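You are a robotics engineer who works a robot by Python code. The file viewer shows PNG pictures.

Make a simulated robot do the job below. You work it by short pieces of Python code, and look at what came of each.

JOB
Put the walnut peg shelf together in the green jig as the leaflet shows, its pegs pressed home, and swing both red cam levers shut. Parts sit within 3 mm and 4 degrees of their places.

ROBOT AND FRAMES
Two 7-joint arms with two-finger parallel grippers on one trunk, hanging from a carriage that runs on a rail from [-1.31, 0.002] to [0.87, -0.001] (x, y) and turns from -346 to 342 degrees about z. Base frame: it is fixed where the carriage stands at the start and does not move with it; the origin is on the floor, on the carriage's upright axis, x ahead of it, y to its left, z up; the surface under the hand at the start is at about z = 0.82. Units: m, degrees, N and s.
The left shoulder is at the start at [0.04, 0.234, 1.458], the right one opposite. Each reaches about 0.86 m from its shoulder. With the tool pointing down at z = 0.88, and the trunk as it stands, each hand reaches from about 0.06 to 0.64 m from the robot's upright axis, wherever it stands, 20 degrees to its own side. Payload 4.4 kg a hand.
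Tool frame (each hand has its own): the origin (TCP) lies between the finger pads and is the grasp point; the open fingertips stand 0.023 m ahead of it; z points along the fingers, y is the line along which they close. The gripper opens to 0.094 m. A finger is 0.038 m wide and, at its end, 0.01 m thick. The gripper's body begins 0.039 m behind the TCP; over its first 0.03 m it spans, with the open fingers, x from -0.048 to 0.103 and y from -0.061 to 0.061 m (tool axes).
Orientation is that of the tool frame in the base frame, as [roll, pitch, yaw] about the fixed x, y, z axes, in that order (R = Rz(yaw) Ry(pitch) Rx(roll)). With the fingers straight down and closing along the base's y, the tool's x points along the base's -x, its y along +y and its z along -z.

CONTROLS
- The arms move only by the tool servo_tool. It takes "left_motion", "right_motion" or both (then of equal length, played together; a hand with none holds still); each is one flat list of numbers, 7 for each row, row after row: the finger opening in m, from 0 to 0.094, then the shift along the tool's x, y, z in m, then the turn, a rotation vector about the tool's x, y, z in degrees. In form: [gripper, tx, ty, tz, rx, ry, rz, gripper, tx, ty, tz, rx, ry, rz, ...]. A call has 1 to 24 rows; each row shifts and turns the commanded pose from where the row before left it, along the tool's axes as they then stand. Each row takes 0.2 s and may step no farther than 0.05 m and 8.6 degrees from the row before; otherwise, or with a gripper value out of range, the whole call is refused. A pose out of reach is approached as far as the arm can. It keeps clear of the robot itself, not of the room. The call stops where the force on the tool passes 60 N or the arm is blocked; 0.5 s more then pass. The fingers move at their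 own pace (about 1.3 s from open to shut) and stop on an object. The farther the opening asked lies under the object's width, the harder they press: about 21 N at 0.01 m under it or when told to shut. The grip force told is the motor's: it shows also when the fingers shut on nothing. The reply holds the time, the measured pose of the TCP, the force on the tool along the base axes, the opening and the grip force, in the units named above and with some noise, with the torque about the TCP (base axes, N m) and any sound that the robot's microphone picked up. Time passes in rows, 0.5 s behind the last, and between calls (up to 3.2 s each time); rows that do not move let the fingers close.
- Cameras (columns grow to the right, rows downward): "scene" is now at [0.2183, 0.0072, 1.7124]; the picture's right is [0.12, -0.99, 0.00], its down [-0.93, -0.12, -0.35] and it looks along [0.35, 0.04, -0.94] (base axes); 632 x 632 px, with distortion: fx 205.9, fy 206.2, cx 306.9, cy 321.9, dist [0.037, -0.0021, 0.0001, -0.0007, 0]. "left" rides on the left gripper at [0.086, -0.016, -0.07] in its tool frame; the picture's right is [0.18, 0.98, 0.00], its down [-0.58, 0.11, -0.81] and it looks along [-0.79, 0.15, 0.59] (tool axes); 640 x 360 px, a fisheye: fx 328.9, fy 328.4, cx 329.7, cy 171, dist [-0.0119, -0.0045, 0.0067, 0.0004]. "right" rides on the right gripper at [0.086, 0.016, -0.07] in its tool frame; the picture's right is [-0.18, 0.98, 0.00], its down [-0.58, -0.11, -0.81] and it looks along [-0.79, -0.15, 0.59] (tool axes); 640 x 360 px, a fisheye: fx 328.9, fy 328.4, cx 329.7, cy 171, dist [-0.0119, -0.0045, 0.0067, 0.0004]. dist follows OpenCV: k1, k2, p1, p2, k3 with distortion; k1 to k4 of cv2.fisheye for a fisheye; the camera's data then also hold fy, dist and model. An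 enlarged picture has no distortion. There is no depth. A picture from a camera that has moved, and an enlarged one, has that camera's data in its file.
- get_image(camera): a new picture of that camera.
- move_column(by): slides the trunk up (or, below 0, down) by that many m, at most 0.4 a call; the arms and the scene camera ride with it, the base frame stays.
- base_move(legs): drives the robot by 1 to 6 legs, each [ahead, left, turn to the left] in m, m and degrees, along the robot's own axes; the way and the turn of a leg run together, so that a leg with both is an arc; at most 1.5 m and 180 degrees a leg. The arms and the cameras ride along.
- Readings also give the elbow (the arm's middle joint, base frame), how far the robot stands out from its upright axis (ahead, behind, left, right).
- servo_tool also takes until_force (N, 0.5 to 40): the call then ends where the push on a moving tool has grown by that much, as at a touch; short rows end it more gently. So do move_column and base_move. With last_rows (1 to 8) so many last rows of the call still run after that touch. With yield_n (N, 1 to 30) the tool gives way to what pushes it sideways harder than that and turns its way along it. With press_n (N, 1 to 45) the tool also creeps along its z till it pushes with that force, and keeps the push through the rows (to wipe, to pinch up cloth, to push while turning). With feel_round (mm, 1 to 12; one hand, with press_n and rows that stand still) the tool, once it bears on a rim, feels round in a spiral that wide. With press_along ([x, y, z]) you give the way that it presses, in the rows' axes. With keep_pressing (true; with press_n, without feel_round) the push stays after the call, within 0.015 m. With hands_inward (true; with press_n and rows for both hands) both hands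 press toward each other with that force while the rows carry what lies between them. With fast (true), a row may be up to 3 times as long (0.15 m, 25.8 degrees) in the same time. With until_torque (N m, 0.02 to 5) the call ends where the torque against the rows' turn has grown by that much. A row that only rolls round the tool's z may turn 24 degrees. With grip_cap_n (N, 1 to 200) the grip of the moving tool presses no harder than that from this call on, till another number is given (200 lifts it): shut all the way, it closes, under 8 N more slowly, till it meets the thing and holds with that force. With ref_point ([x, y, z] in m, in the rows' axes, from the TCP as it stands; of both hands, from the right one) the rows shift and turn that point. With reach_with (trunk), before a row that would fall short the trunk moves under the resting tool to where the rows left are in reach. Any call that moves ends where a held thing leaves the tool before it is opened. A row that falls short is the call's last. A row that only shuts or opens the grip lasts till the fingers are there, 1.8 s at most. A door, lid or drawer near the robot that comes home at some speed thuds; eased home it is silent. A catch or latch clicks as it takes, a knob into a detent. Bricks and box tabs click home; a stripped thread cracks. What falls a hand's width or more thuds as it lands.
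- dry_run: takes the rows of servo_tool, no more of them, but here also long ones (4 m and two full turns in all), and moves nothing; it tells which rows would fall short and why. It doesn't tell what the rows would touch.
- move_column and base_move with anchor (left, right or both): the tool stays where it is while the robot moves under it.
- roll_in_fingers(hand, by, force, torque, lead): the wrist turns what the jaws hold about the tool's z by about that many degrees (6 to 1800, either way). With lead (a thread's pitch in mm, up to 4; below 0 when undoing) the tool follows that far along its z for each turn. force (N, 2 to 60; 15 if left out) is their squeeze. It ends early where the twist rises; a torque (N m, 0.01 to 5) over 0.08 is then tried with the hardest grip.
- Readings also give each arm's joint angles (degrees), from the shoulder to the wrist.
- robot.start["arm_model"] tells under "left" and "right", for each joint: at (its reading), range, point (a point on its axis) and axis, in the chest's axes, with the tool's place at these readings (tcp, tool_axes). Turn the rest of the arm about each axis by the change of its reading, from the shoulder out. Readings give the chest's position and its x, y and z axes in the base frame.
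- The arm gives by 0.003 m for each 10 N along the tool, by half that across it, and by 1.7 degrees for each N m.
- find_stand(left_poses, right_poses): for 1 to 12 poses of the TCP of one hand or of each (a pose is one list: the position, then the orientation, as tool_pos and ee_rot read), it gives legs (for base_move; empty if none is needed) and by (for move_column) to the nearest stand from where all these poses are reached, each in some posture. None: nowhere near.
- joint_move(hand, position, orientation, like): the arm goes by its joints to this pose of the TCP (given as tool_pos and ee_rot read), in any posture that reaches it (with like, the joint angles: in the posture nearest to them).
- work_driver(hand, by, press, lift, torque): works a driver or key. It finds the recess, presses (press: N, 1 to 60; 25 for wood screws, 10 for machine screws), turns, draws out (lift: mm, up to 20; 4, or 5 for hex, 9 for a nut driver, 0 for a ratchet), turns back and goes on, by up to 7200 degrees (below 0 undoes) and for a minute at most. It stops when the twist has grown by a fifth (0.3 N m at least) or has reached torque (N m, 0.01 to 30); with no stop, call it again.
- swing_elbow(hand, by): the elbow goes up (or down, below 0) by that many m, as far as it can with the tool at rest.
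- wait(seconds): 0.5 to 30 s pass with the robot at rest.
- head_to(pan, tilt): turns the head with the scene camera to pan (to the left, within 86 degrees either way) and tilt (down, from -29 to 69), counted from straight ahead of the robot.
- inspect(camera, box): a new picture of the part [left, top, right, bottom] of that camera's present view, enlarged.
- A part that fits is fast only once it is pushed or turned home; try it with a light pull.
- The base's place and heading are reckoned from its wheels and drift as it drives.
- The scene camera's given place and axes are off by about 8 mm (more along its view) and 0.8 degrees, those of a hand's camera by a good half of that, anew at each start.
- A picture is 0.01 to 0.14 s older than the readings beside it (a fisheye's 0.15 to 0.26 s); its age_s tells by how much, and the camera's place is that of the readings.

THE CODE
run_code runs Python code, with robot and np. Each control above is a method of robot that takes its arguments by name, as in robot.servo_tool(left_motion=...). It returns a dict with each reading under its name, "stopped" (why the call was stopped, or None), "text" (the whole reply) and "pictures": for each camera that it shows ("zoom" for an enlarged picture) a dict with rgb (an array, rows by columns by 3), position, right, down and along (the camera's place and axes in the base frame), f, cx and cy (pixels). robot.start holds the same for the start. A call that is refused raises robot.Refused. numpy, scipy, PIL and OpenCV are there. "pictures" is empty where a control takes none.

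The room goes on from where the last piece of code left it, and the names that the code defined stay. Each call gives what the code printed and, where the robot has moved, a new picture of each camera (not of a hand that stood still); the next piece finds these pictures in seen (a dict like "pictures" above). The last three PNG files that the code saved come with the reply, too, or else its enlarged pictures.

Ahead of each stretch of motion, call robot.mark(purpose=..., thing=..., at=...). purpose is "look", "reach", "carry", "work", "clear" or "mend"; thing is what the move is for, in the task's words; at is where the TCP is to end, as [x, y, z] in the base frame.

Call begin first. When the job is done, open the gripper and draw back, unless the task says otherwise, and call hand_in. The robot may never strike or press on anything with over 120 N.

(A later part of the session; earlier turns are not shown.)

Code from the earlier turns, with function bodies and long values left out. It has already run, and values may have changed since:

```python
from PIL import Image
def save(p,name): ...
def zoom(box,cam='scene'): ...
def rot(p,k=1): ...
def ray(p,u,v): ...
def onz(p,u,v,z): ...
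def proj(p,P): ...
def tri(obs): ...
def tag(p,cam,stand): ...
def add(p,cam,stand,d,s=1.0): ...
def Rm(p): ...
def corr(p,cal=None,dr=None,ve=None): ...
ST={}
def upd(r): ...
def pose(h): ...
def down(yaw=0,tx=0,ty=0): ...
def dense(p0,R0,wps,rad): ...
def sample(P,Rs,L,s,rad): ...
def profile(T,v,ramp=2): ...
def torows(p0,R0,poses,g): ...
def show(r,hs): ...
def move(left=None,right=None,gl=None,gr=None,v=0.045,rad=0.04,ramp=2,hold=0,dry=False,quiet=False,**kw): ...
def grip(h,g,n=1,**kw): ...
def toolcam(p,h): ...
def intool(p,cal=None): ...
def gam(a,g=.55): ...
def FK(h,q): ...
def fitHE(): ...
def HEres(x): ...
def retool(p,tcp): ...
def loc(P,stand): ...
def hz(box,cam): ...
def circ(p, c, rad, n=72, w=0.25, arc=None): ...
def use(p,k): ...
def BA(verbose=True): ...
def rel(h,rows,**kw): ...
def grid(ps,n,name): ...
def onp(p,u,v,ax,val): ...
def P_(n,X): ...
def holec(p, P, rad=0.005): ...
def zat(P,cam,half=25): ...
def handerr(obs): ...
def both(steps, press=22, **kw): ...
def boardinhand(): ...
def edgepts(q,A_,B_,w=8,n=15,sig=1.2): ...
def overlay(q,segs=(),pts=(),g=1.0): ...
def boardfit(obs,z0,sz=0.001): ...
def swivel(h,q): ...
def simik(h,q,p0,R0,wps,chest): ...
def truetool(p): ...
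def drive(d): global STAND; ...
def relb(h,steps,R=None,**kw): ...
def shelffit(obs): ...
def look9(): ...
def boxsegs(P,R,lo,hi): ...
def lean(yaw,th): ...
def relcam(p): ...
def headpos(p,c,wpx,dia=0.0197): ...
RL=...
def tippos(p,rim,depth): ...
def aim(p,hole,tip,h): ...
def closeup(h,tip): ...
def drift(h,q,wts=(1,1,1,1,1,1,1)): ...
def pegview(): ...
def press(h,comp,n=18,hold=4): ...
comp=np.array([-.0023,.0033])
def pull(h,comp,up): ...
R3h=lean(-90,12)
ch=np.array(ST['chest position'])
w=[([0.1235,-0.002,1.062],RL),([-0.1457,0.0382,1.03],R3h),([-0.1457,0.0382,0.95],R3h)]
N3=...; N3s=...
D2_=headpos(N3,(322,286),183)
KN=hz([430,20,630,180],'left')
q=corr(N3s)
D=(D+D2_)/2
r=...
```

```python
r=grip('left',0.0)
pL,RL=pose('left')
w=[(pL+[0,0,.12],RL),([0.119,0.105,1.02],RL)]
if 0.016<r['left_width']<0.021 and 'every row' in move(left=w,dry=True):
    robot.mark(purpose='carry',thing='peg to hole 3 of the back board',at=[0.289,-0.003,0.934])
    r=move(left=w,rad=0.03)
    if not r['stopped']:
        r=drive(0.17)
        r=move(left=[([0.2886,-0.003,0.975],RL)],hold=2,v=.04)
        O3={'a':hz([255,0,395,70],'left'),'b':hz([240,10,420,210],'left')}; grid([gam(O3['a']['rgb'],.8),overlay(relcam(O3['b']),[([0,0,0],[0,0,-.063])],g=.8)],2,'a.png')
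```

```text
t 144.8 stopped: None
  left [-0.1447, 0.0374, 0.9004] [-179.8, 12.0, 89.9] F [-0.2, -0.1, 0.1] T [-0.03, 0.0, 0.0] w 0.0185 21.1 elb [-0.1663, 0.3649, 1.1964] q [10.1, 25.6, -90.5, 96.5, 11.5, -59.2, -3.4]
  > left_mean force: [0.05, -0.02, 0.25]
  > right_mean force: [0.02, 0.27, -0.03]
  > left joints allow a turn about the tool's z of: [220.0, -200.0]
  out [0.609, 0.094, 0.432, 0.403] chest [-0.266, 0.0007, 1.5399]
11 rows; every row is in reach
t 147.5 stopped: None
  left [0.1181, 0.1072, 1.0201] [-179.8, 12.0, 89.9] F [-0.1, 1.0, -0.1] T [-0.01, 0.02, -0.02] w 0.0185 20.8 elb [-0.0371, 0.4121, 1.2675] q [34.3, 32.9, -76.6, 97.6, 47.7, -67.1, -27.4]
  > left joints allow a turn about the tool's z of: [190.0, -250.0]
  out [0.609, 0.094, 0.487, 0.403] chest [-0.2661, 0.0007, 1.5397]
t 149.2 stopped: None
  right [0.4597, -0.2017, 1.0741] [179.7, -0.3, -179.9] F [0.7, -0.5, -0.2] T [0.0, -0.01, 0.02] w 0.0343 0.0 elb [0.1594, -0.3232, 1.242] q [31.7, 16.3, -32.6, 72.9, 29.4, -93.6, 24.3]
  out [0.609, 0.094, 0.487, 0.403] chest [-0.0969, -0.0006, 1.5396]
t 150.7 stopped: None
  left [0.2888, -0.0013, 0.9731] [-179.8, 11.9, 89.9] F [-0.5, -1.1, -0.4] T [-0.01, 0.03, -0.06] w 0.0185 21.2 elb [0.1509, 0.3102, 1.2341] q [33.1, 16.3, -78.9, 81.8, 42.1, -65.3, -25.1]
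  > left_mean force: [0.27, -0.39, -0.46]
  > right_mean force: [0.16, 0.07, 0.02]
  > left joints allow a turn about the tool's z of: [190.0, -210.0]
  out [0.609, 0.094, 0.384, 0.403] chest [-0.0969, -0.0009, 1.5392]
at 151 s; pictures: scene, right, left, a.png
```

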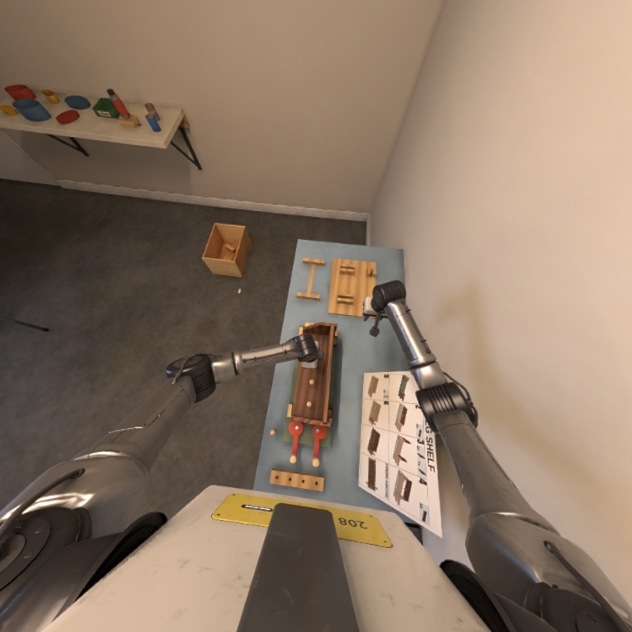

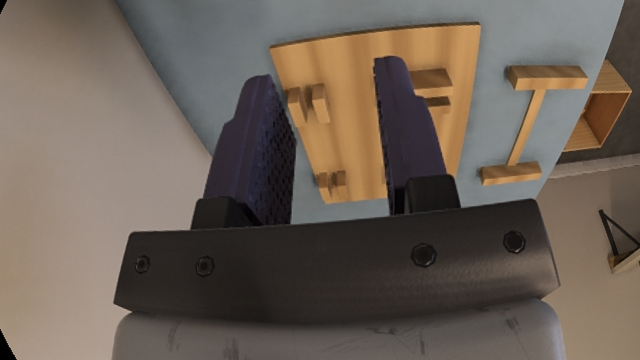

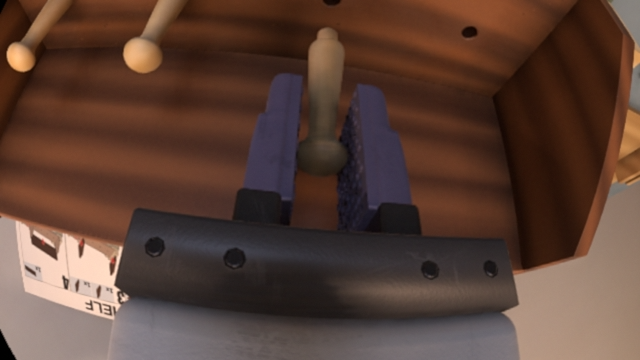

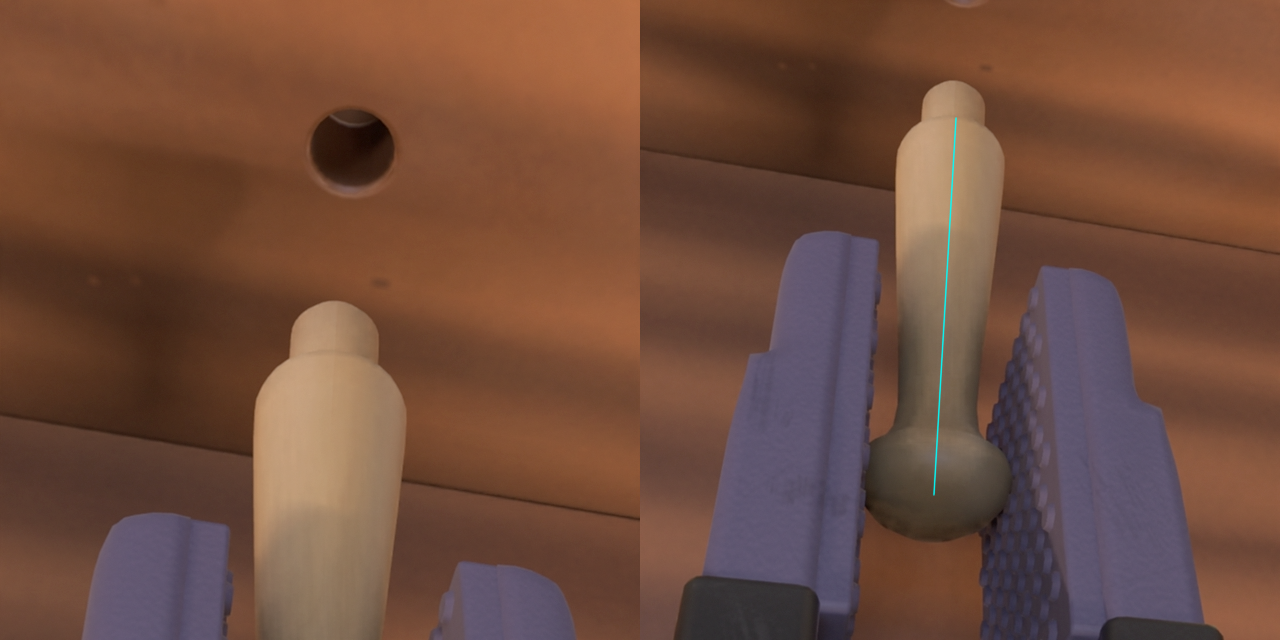

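```python
PV=hz([0,0,220,90],'left')
tipL=tippos(O3['a'],(337,301),0.065); d=aim(O3['a'],(351.5,151),tipL,'left')
dz=d[2]+0.003
if np.abs(d[:2]).max()<0.005:
    r=relb('left',[(d[0],d[1],dz*.35),(0,0,dz*.4),(0,0,dz*.25),(0,0,0),(0,0,0)])
    p=closeup('left',tipL); print(drift('left',ST['left_joint angles']),drift('left',ST['left_joint angles'],(1,1,2,2,4,4,4)))
save(PV,'b.png')
```

```text
hole [ 0.0004 -0.0015 -0.0971] tip [-0.0004  0.0001 -0.065 ] delta mm [  0.8509  -1.5778 -32.1   ]
t 152.1 stopped: None
  left [0.2892, -0.0036, 0.9453] [-179.8, 12.0, 89.9] F [-0.1, 0.0, -0.3] T [0.0, 0.0, 0.01] w 0.0185 21.0 elb [0.1437, 0.2973, 1.2272] q [32.0, 14.1, -79.2, 75.3, 42.0, -61.3, -27.7]
  > left_mean force: [0.22, -0.49, -0.2]
  > right_mean force: [0.23, -0.42, 0.15]
  > left joints allow a turn about the tool's z of: [180.0, -210.0]
  out [0.609, 0.094, 0.371, 0.403] chest [-0.0969, -0.0009, 1.5392]
[ 0.2204 -0.2307  0.2761] [ 0.261  -0.3332  0.3937]
at 152 s; pictures: scene, left, a.png, b.png
```

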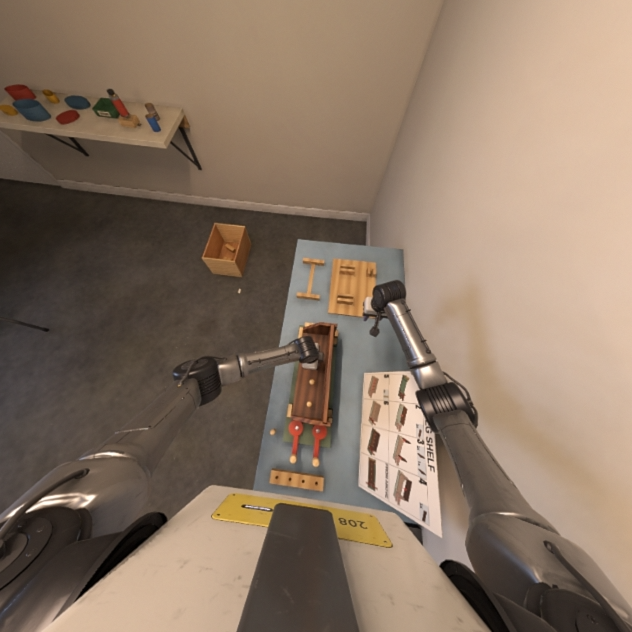

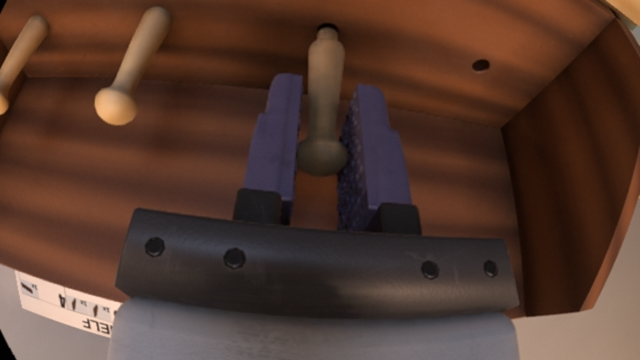

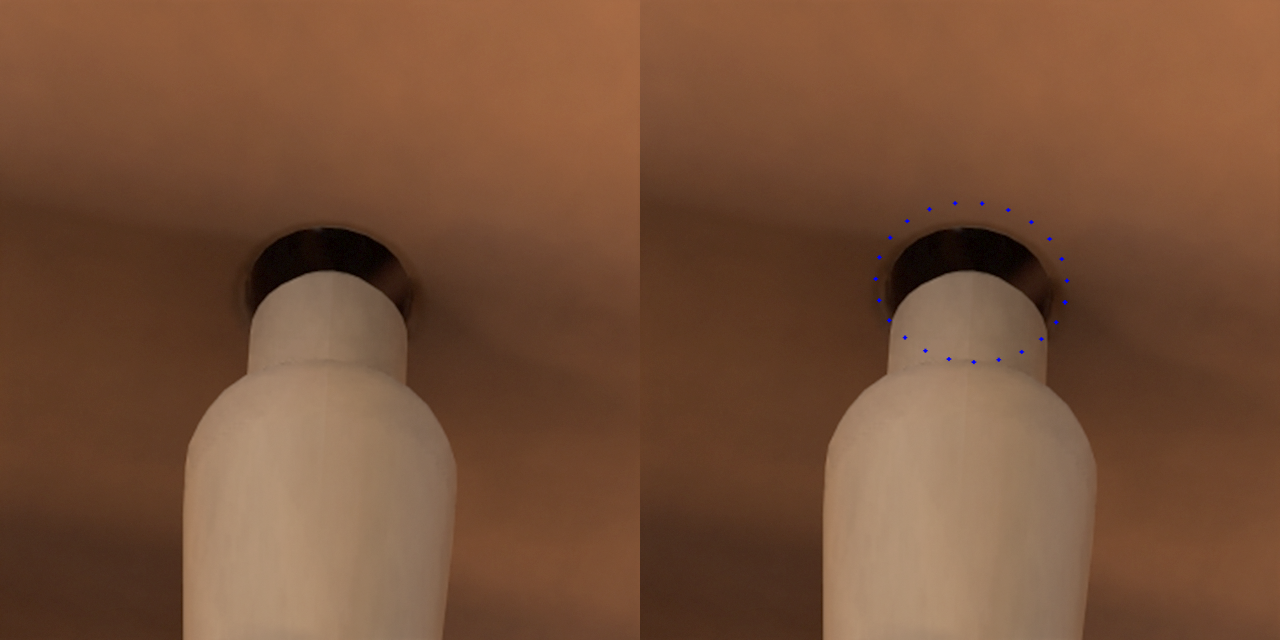

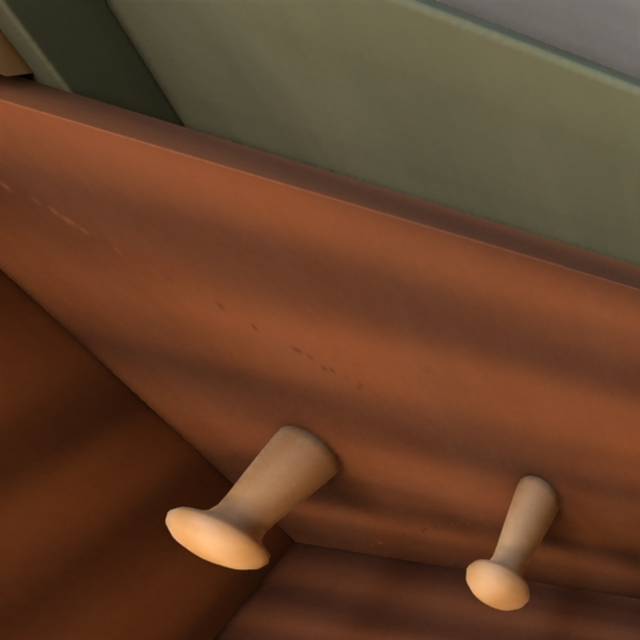

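```python
r=relb('left',[(0,-.0004,-.002)]+[(0,0,-.002)]*6,until_force=4)
p,p2=pegview()
```

```text
t 153.5 stopped: stopped in row 4 (left hand): the force on the tool changed by as much as was asked; the commanded pose now lies on the row's line, as far along as the tool got
  left [0.2901, -0.0026, 0.9392] [180.0, 11.9, 90.0] F [1.5, -0.4, 0.2] T [-0.05, -0.11, -0.02] w 0.0185 20.9 elb [0.1446, 0.2902, 1.2269] q [31.7, 13.6, -79.3, 74.2, 41.6, -60.6, -27.9]
  > left joints allow a turn about the tool's z of: [180.0, -200.0]
  > stopped in row 4 (left hand): the force on the tool changed by as much as was asked; the commanded pose now lies on the row's line, as far along as the tool got
  out [0.609, 0.094, 0.368, 0.403] chest [-0.0968, -0.001, 1.5391]
at 154 s; pictures: scene, left, a.png
```

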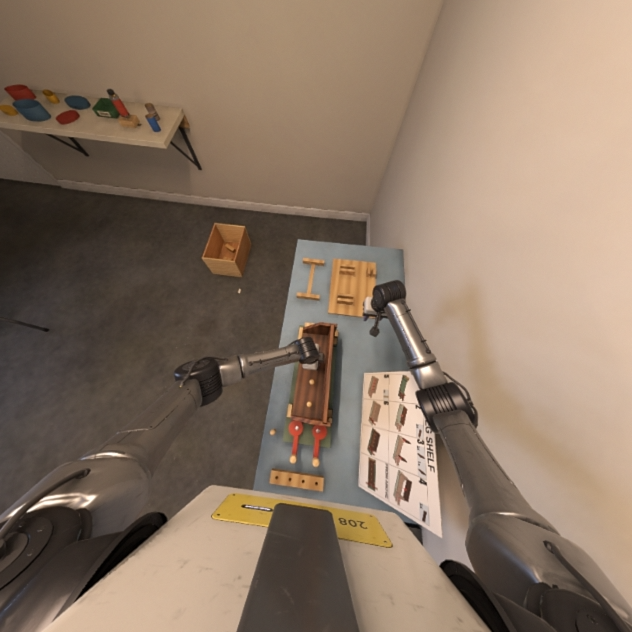

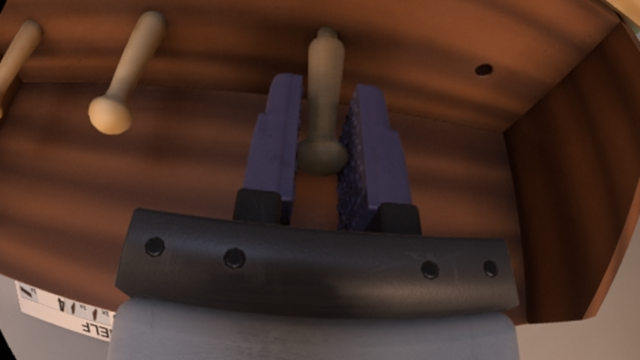

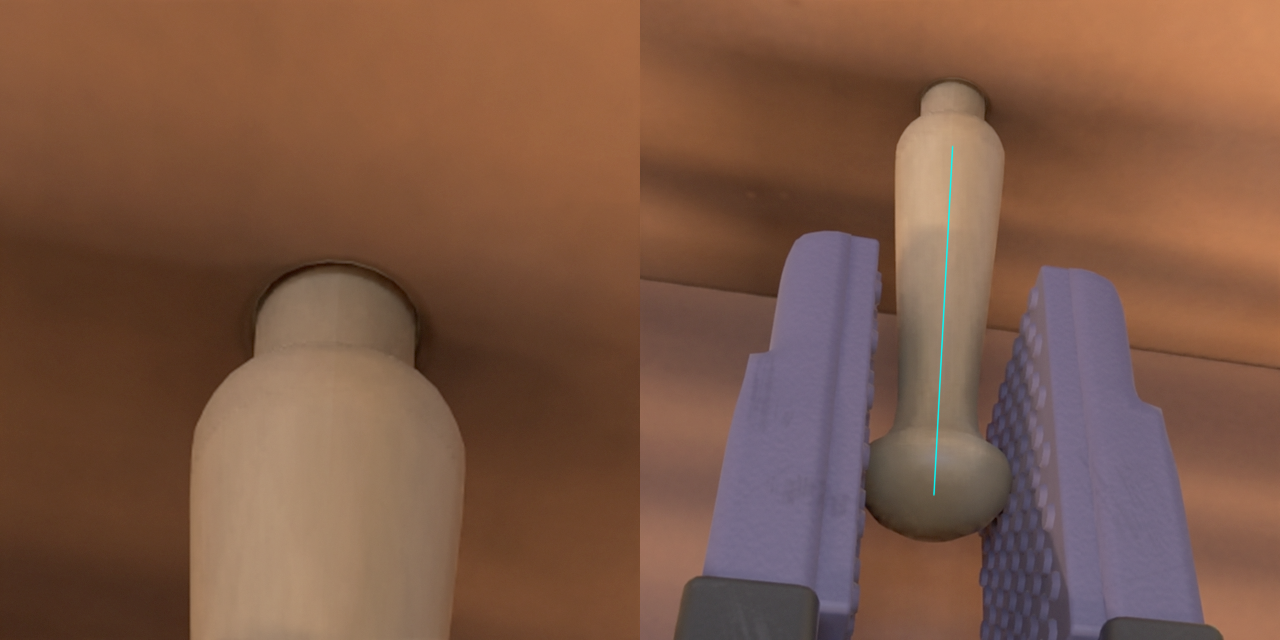

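```python
robot.mark(purpose='work',thing='peg in hole 3, pressed home',at=[0.289,-0.003,0.932])
comp=np.array([-.0025,.0037])
r=press('left',comp)
if 'snap' in r['text']: r=pull('left',comp,0.0068)
p,p2=pegview()
```

```text
t 155.3 stopped: None
  left [0.2885, -0.0018, 0.9316] [180.0, 12.0, 89.9] F [0.1, 1.4, 12.2] T [-0.02, -0.03, -0.01] w 0.0185 20.8 elb [0.1391, 0.2943, 1.224] q [31.2, 13.5, -79.3, 72.7, 41.8, -59.3, -28.9]
  > left_mean force: [0.36, -0.23, 13.39]
  > right_mean force: [0.05, 0.03, 0.18]
  > left joints allow a turn about the tool's z of: [180.0, -210.0]
  > heard: snap
  out [0.609, 0.094, 0.368, 0.403] chest [-0.0966, -0.0009, 1.5392]
t 156.6 stopped: None
  left [0.2871, -0.0041, 0.9309] [-179.7, 11.8, 90.0] F [0.8, 2.1, -3.2] T [0.02, -0.02, -0.01] w 0.0185 21.0 elb [0.1425, 0.2868, 1.2232] q [31.4, 13.1, -79.3, 72.3, 41.8, -59.7, -28.9]
  > left_mean force: [0.54, 0.94, -2.38]
  > right_mean force: [0.05, -0.2, -0.1]
  > left joints allow a turn about the tool's z of: [180.0, -200.0]
  out [0.609, 0.094, 0.365, 0.403] chest [-0.097, -0.0008, 1.5391]
at 157 s; pictures: scene, left, a.png
```

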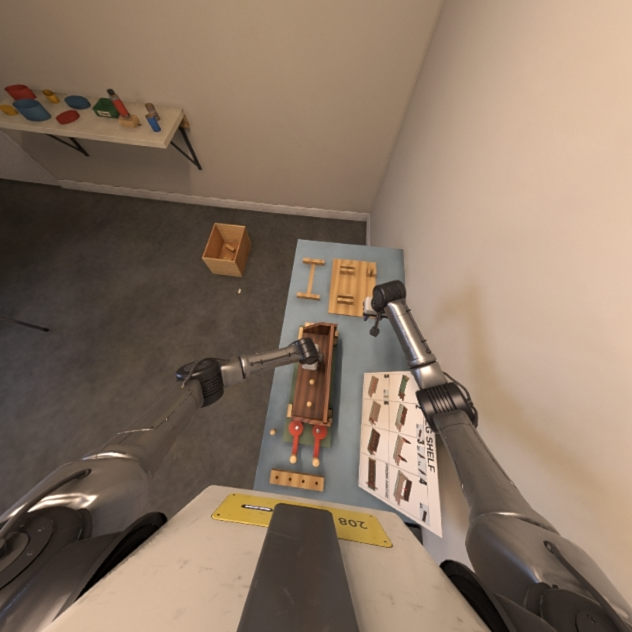

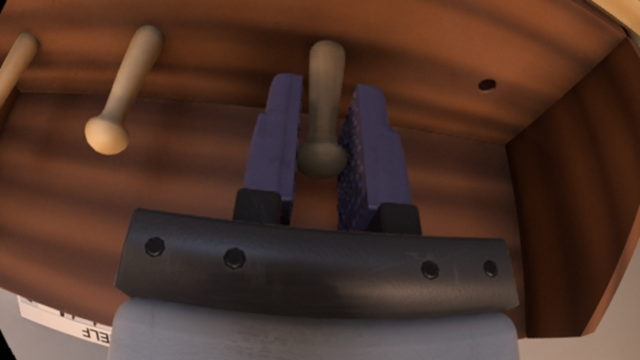

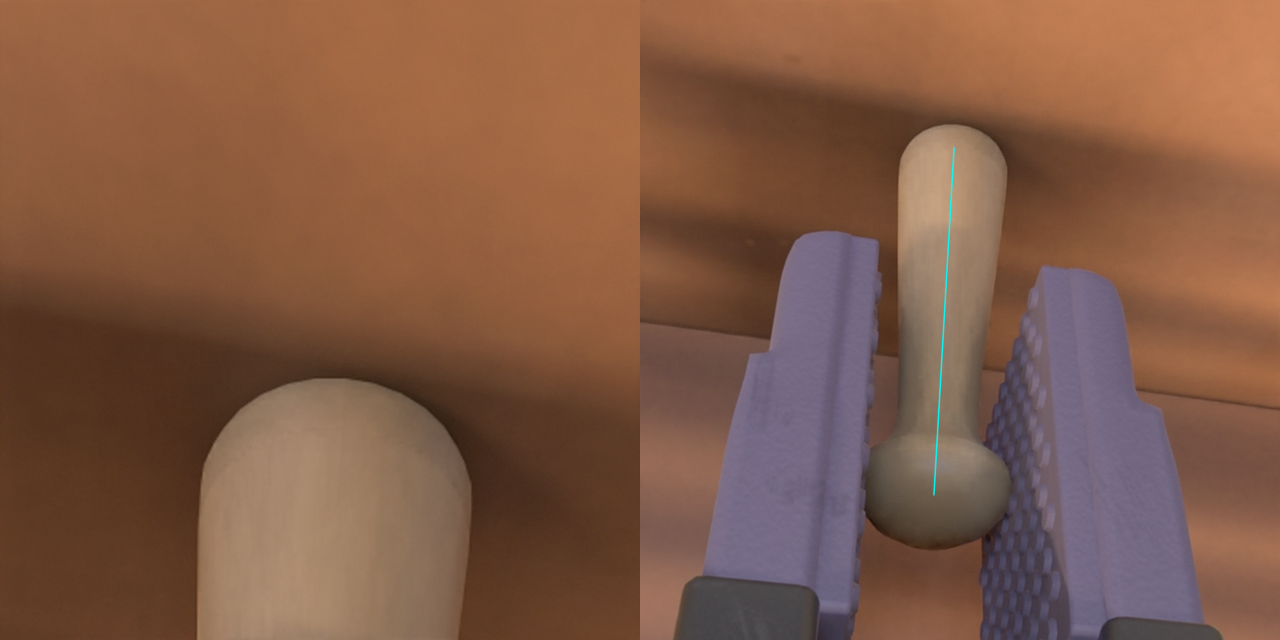

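```python
R4h=lean(0,12); ch=np.array(ST['chest position'])
w=[([0.288,0.0,0.99],RL),([0.20,0.126,1.0],lean(-55,12)),([0.004,0.1262,0.975],R4h),([0.004,0.1262,0.935],R4h)]
w2=[([0.004,0.1262,0.887],R4h),([0.004,0.1262,1.0],R4h),([0.365,0.126,1.0],R4h),([0.373,-0.003,0.98],R4h),([0.373,-0.003,0.925],R4h)]
simik('left',ST['left_joint angles'],*pose('left'),w+w2,ch); move(left=w+w2,dry=True)
if 'every row' in move(left=w,dry=True):
    robot.mark(purpose='clear',thing='peg in hole 3',at=[0.288,0.0,0.99])
    grip('left',0.036)
    robot.mark(purpose='reach',thing='last peg, standing left of the jig',at=[0.004,0.126,0.887])
    r=move(left=w,rad=0.022,hold=2)
    N4=hz([260,0,400,140],'left'); N4s=hz([280,315,370,430],'scene'); grid([N4,N4s],2,'a.png')
```

```text
left q [ 25.  -1. -54.  56.  11. -64.  48.] elbow end [0.1182 0.2031 1.2081] y range 0.203 0.439 zmin 1.196 (28.1, 0.649)
32 rows; every row is in reach
16 rows; every row is in reach
t 157.4 stopped: None
  left [0.2891, -0.0043, 0.9329] [-179.7, 11.8, 90.0] F [0.3, -0.3, -0.2] T [0.04, -0.01, 0.01] w 0.0354 0.1 elb [0.1434, 0.2891, 1.2275] q [31.4, 13.0, -79.3, 72.5, 41.8, -59.8, -28.7]
  > left_mean force: [0.29, 0.94, -1.89]
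  > right_mean force: [0.14, 0.03, 0.06]
  > left joints allow a turn about the tool's z of: [180.0, -200.0]
  out [0.609, 0.094, 0.365, 0.403] chest [-0.097, -0.0009, 1.5392]
t 161.1 stopped: None
  left [0.0039, 0.1272, 0.9336] [-179.7, 12.1, 179.9] F [0.4, -0.9, -0.4] T [0.0, 0.0, 0.01] w 0.0354 0.1 elb [-0.1545, 0.4021, 1.2151] q [-19.5, 30.8, -60.0, 108.7, -14.6, -68.0, 69.4]
  > left_mean force: [-0.38, -0.62, -0.35]
  > right_mean force: [0.05, 0.11, 0.17]
  > left joints allow a turn about the tool's z of: [310.0, -150.0]
  out [0.609, 0.128, 0.48, 0.403] chest [-0.0969, -0.0009, 1.539]
at 161 s; pictures: scene, left, a.png
```

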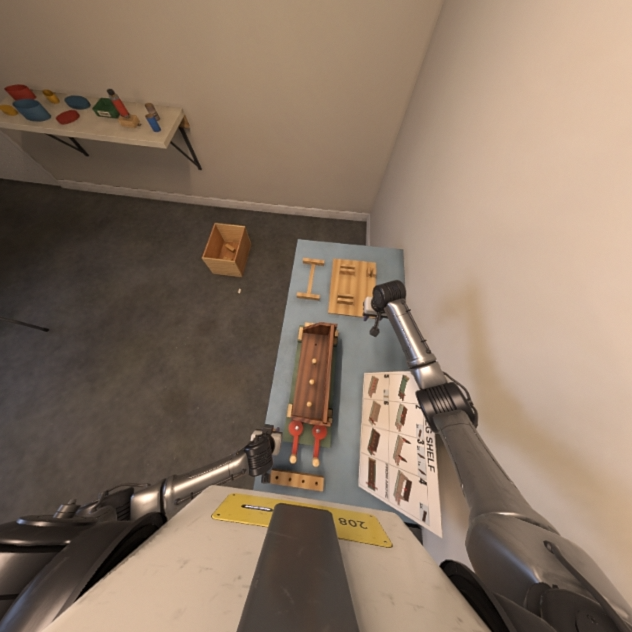

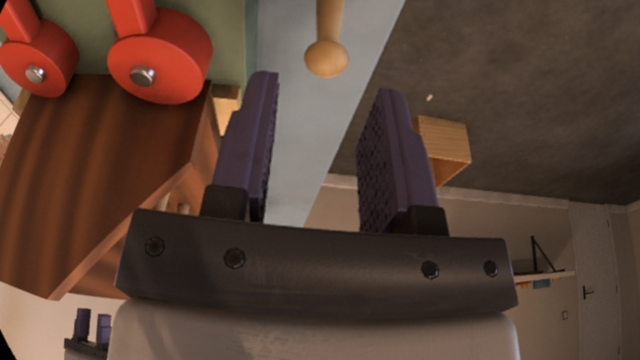

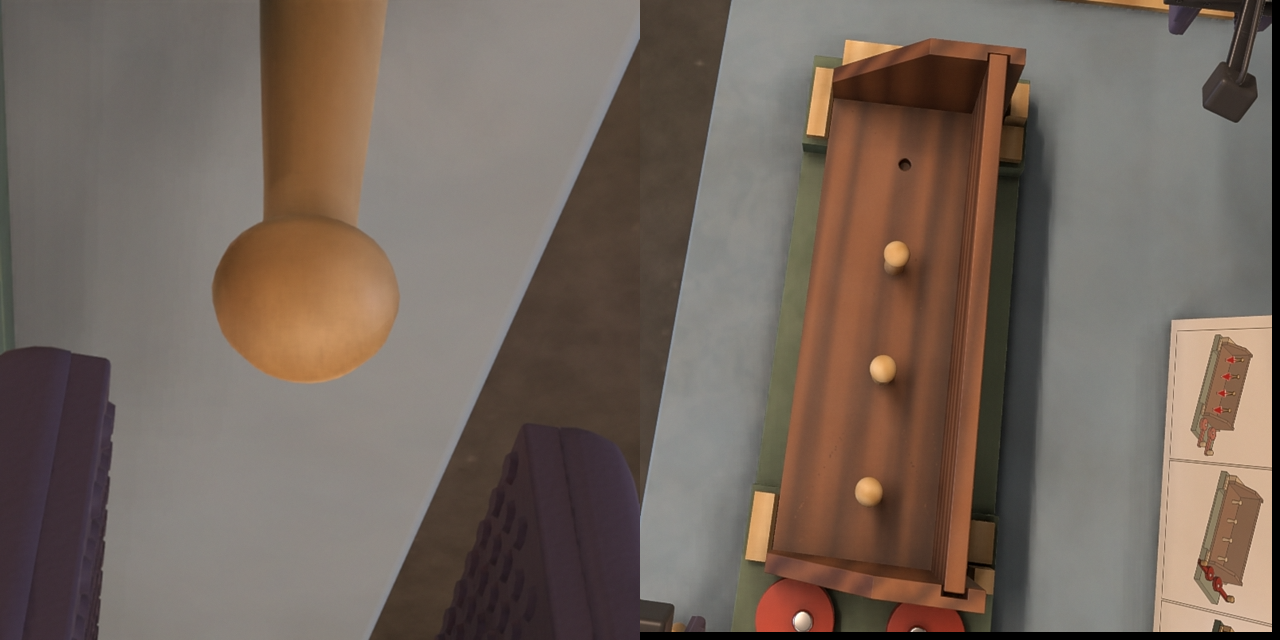

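```python
D=onz(relcam(N4),306,298,0.8848-ST['left_tool_pos'][2]); D2_=headpos(N4,(306,298),187); print(D,D2_)
print('hole4',onz(corr(N4s),265,164,.876))
D=(2*D+D2_)/3
if np.abs(D[:2]).max()<0.006:
    r=move(left=[(pose('left')[0]+D+[0,0,.003],pose('left')[1])],hold=2,v=.03)
    p2=hz([240,10,420,210],'left'); Image.fromarray(overlay(relcam(p2),[([0,0,0],[0,0,-.063])],g=.8)).save('a.png')
```

```text
[-0.0008 -0.0003 -0.0488] [ 0.0007 -0.0002 -0.0502]
hole4 [ 0.373  -0.0037  0.876 ]
t 162.6 stopped: None
  left [0.003, 0.1273, 0.8874] [-179.7, 12.0, 179.9] F [-0.5, -0.6, 0.2] T [-0.01, 0.01, -0.01] w 0.0354 0.0 elb [-0.1488, 0.3849, 1.2104] q [-17.8, 28.2, -60.7, 98.7, -15.3, -61.1, 71.1]
  > left_mean force: [-0.22, 0.16, 0.2]
  > right_mean force: [-0.08, -0.38, -0.07]
  > left joints allow a turn about the tool's z of: [310.0, -140.0]
  out [0.609, 0.122, 0.467, 0.403] chest [-0.097, -0.0009, 1.5387]
at 163 s; pictures: scene, left, a.png
```

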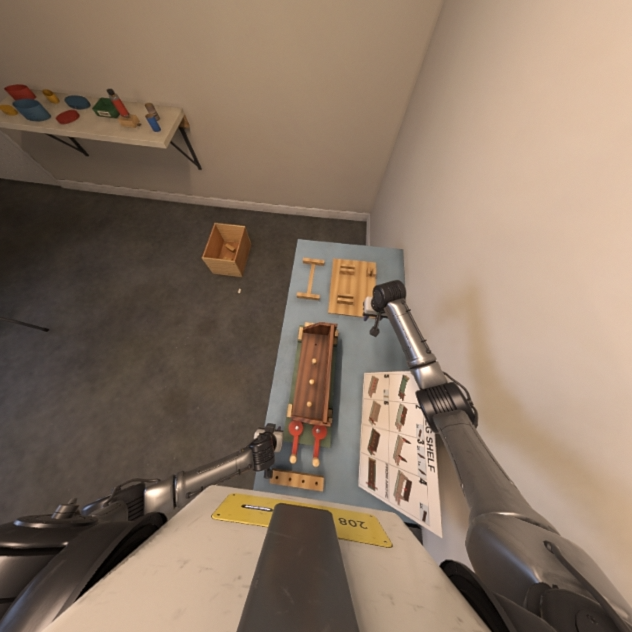

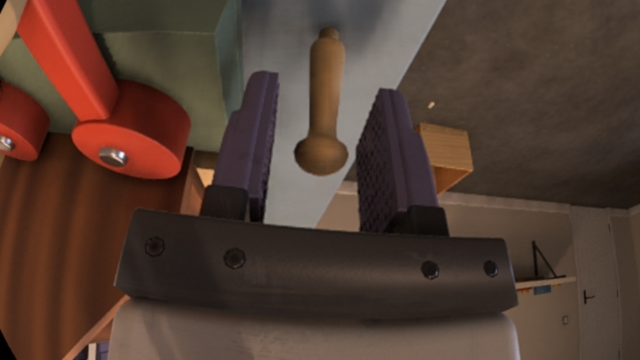

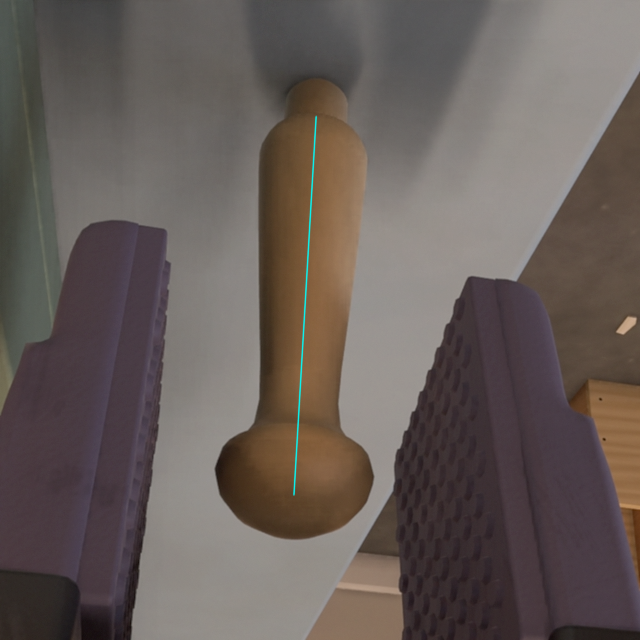

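```python
r=grip('left',0.0)
pL,RL=pose('left')
w=[(pL+[0,0,.095],RL),([0.368,0.11,0.99],RL),([0.373,-0.003,0.976],RL)]
if 0.016<r['left_width']<0.021 and 'every row' in move(left=w,dry=True):
    robot.mark(purpose='carry',thing='peg to hole 4 of the back board',at=[0.373,-0.003,0.934])
    r=move(left=w,rad=0.05,hold=2)
    O4={'a':hz([255,0,395,70],'left'),'b':hz([240,10,420,210],'left')}; grid([gam(O4['a']['rgb'],.8),overlay(relcam(O4['b']),[([0,0,0],[0,0,-.063])],g=.8)],2,'a.png')
```

```text
t 163.5 stopped: None
  left [0.003, 0.1273, 0.8874] [-179.7, 12.0, 179.9] F [-0.5, 0.7, 0.0] T [0.0, 0.0, 0.02] w 0.0185 20.7 elb [-0.1488, 0.3849, 1.2104] q [-17.8, 28.2, -60.7, 98.7, -15.3, -61.1, 71.1]
  > left_mean force: [-0.09, -0.06, 0.08]
  > right_mean force: [0.28, 0.15, -0.08]
  > left joints allow a turn about the tool's z of: [310.0, -140.0]
  out [0.609, 0.122, 0.467, 0.403] chest [-0.0969, -0.0009, 1.5387]
15 rows; every row is in reach
t 167.0 stopped: None
  left [0.3731, -0.0033, 0.976] [-179.7, 12.1, 179.9] F [-0.3, 1.2, -0.8] T [0.01, -0.01, -0.02] w 0.0185 21.4 elb [0.114, 0.2206, 1.2049] q [23.7, 2.0, -51.8, 68.9, 10.8, -74.7, 48.2]
  > left_mean force: [0.17, 0.16, -0.44]
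  > right_mean force: [0.62, -0.02, -0.17]
  > left joints allow a turn about the tool's z of: [270.0, -80.0]
  out [0.609, 0.094, 0.307, 0.403] chest [-0.0969, -0.0009, 1.539]
at 167 s; pictures: scene, left, a.png
```

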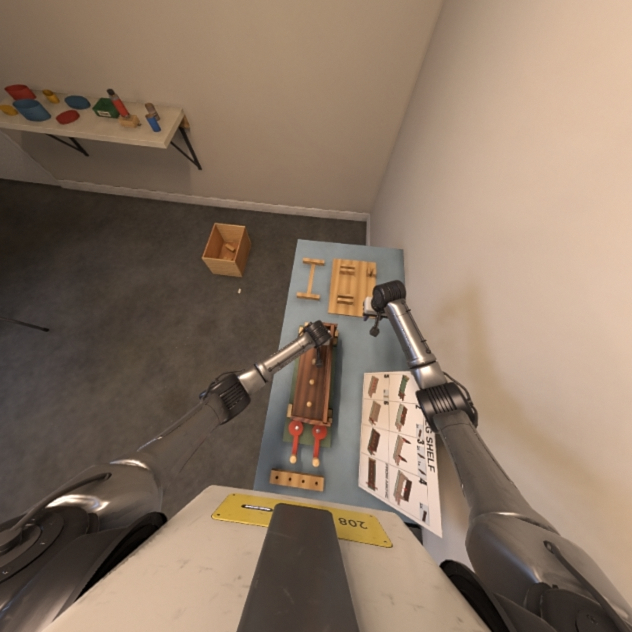

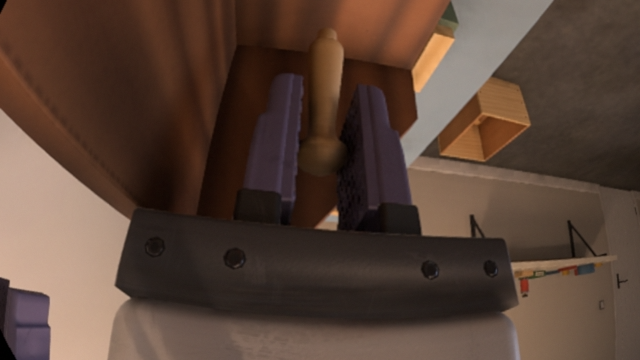

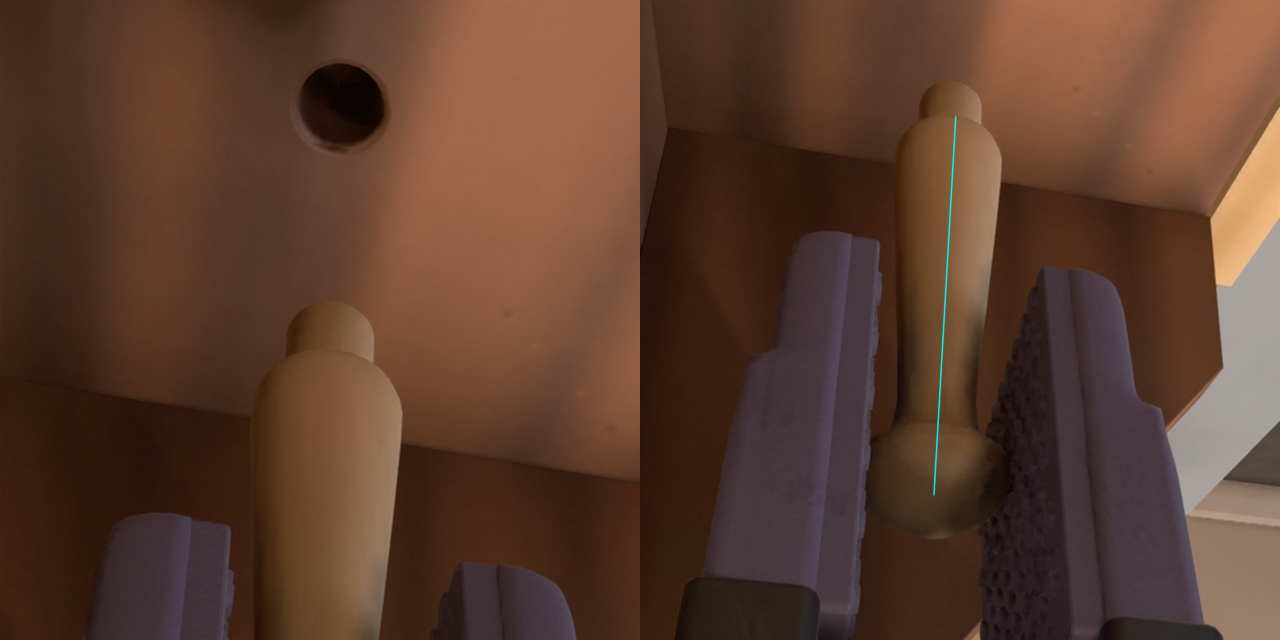

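```python
tipL=tippos(O4['a'],(333,300),0.0655); d=aim(O4['a'],(340.5,106),tipL,'left')
dz=d[2]+0.003
if np.abs(d[:2]).max()<0.005:
    r=relb('left',[(d[0],d[1],dz*.35),(0,0,dz*.4),(0,0,dz*.25),(0,0,0),(0,0,0)])
    p=closeup('left',tipL); print(drift('left',ST['left_joint angles']),drift('left',ST['left_joint angles'],(1,1,2,2,4,4,4)))
```

```text
hole [-0.0012 -0.0014 -0.1   ] tip [ 0.0006 -0.0007 -0.0655] delta mm [ -1.8249  -0.7297 -34.5   ]
t 168.3 stopped: None
  left [0.3716, -0.0038, 0.9463] [-179.7, 12.0, 179.9] F [-0.9, 0.3, -0.9] T [-0.03, -0.02, -0.02] w 0.0185 20.9 elb [0.1109, 0.2098, 1.2018] q [23.6, 0.2, -52.0, 61.7, 10.1, -68.8, 47.8]
  > left_mean force: [-0.13, 0.1, 0.02]
  > right_mean force: [-0.19, -0.3, 0.07]
  > left joints allow a turn about the tool's z of: [270.0, -80.0]
  out [0.609, 0.094, 0.305, 0.403] chest [-0.097, -0.0009, 1.539]
[ 0.2884 -0.2263  0.3399] [ 0.3533 -0.2976  0.4516]
at 168 s; pictures: scene, left, a.png
```

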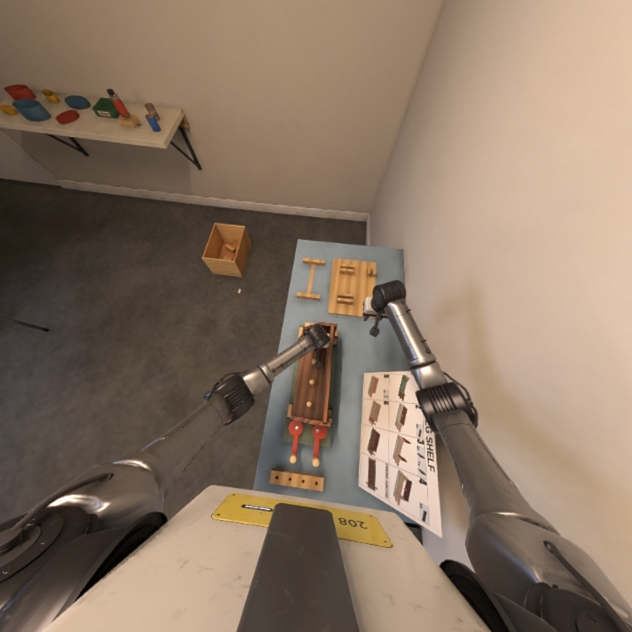

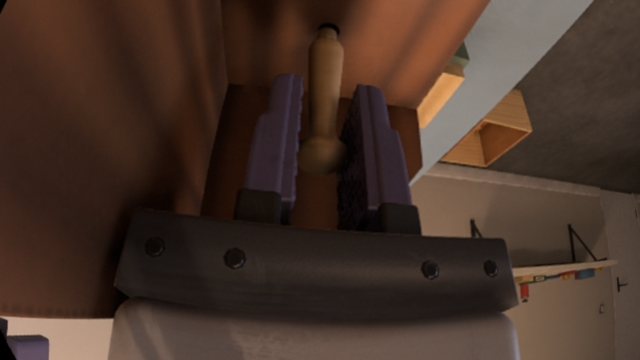

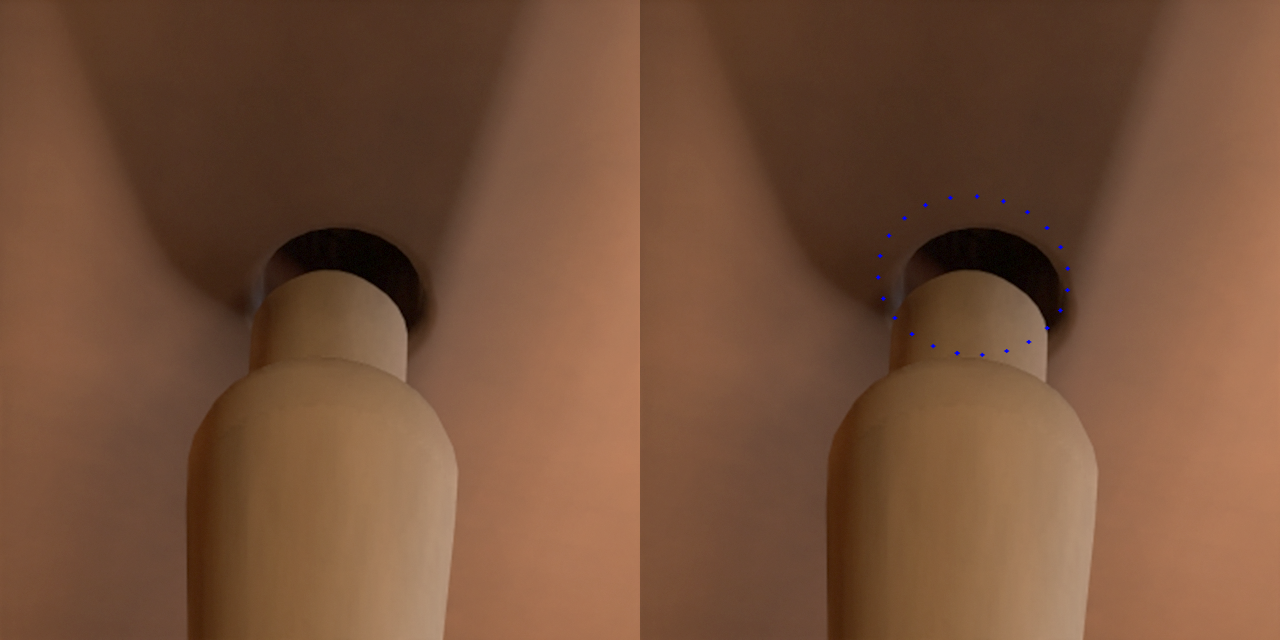

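```python
r=relb('left',[(.0004,.0007,-.0015)]+[(0,0,-.002)]*6,until_force=4)
p,p2=pegview()
```

```text
t 169.7 stopped: stopped in row 5 (left hand): the force on the tool changed by as much as was asked; the commanded pose now lies on the row's line, as far along as the tool got
  left [0.3713, -0.003, 0.9397] [-179.7, 12.1, 179.9] F [0.7, 1.4, 0.1] T [0.02, -0.03, 0.02] w 0.0185 20.8 elb [0.1125, 0.2103, 1.2009] q [23.7, -0.2, -52.0, 60.4, 9.9, -67.8, 47.7]
  > left joints allow a turn about the tool's z of: [270.0, -70.0]
  > stopped in row 5 (left hand): the force on the tool changed by as much as was asked; the commanded pose now lies on the row's line, as far along as the tool got
  out [0.609, 0.094, 0.304, 0.403] chest [-0.0969, -0.0009, 1.539]
at 170 s; pictures: scene, left, a.png
```

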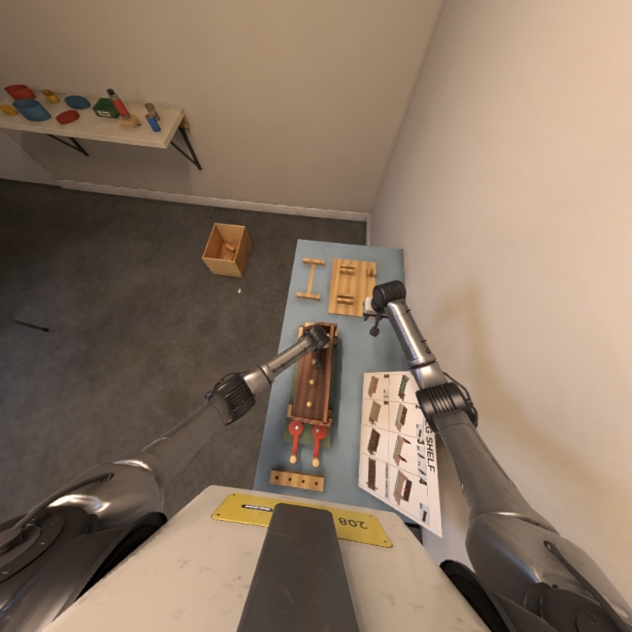

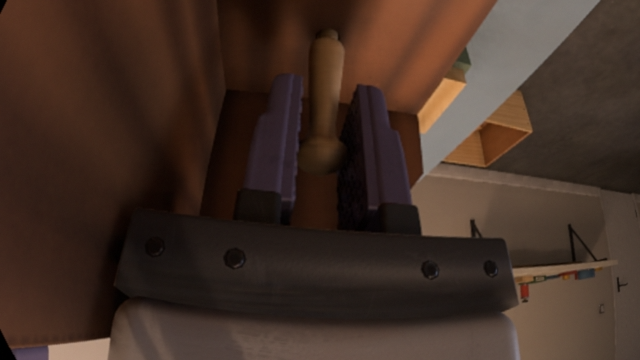

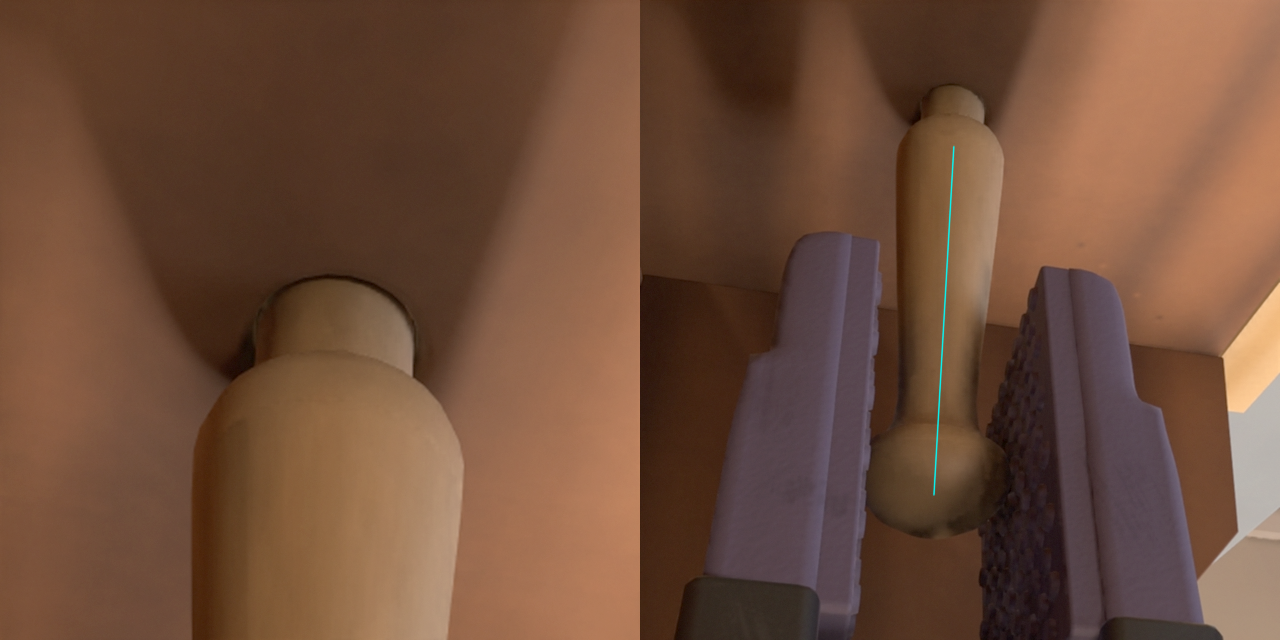

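```python
robot.mark(purpose='work',thing='peg in hole 4, pressed home',at=[0.372,-0.003,0.932])
comp=np.array([-.0031,.0034])
r=press('left',comp)
if 'snap' in r['text']: r=pull('left',comp,0.0073)
p,p2=pegview()
```

```text
t 171.6 stopped: None
  left [0.3717, -0.002, 0.932] [-179.4, 12.3, 179.9] F [1.0, -0.5, 13.7] T [0.04, -0.06, -0.01] w 0.0185 20.7 elb [0.1099, 0.2034, 1.2028] q [23.4, -0.4, -51.9, 58.8, 9.6, -65.9, 47.6]
  > left_mean force: [-0.02, 0.04, 13.73]
  > right_mean force: [0.43, -0.04, 0.02]
  > left joints allow a turn about the tool's z of: [260.0, -70.0]
  > heard: snap
  out [0.61, 0.094, 0.304, 0.403] chest [-0.0964, -0.0009, 1.5391]
t 172.8 stopped: None
  left [0.3718, -0.0025, 0.9319] [-180.0, 12.0, 180.0] F [-0.3, 2.3, -0.5] T [0.08, 0.0, 0.01] w 0.0184 21.0 elb [0.1122, 0.2041, 1.2042] q [23.8, -0.8, -51.9, 58.2, 9.6, -66.3, 47.5]
  > left_mean force: [0.23, 1.56, 0.03]
  > right_mean force: [-0.13, 0.4, -0.12]
  > left joints allow a turn about the tool's z of: [260.0, -70.0]
  out [0.609, 0.094, 0.303, 0.402] chest [-0.0969, -0.0007, 1.539]
at 173 s; pictures: scene, left, a.png
```

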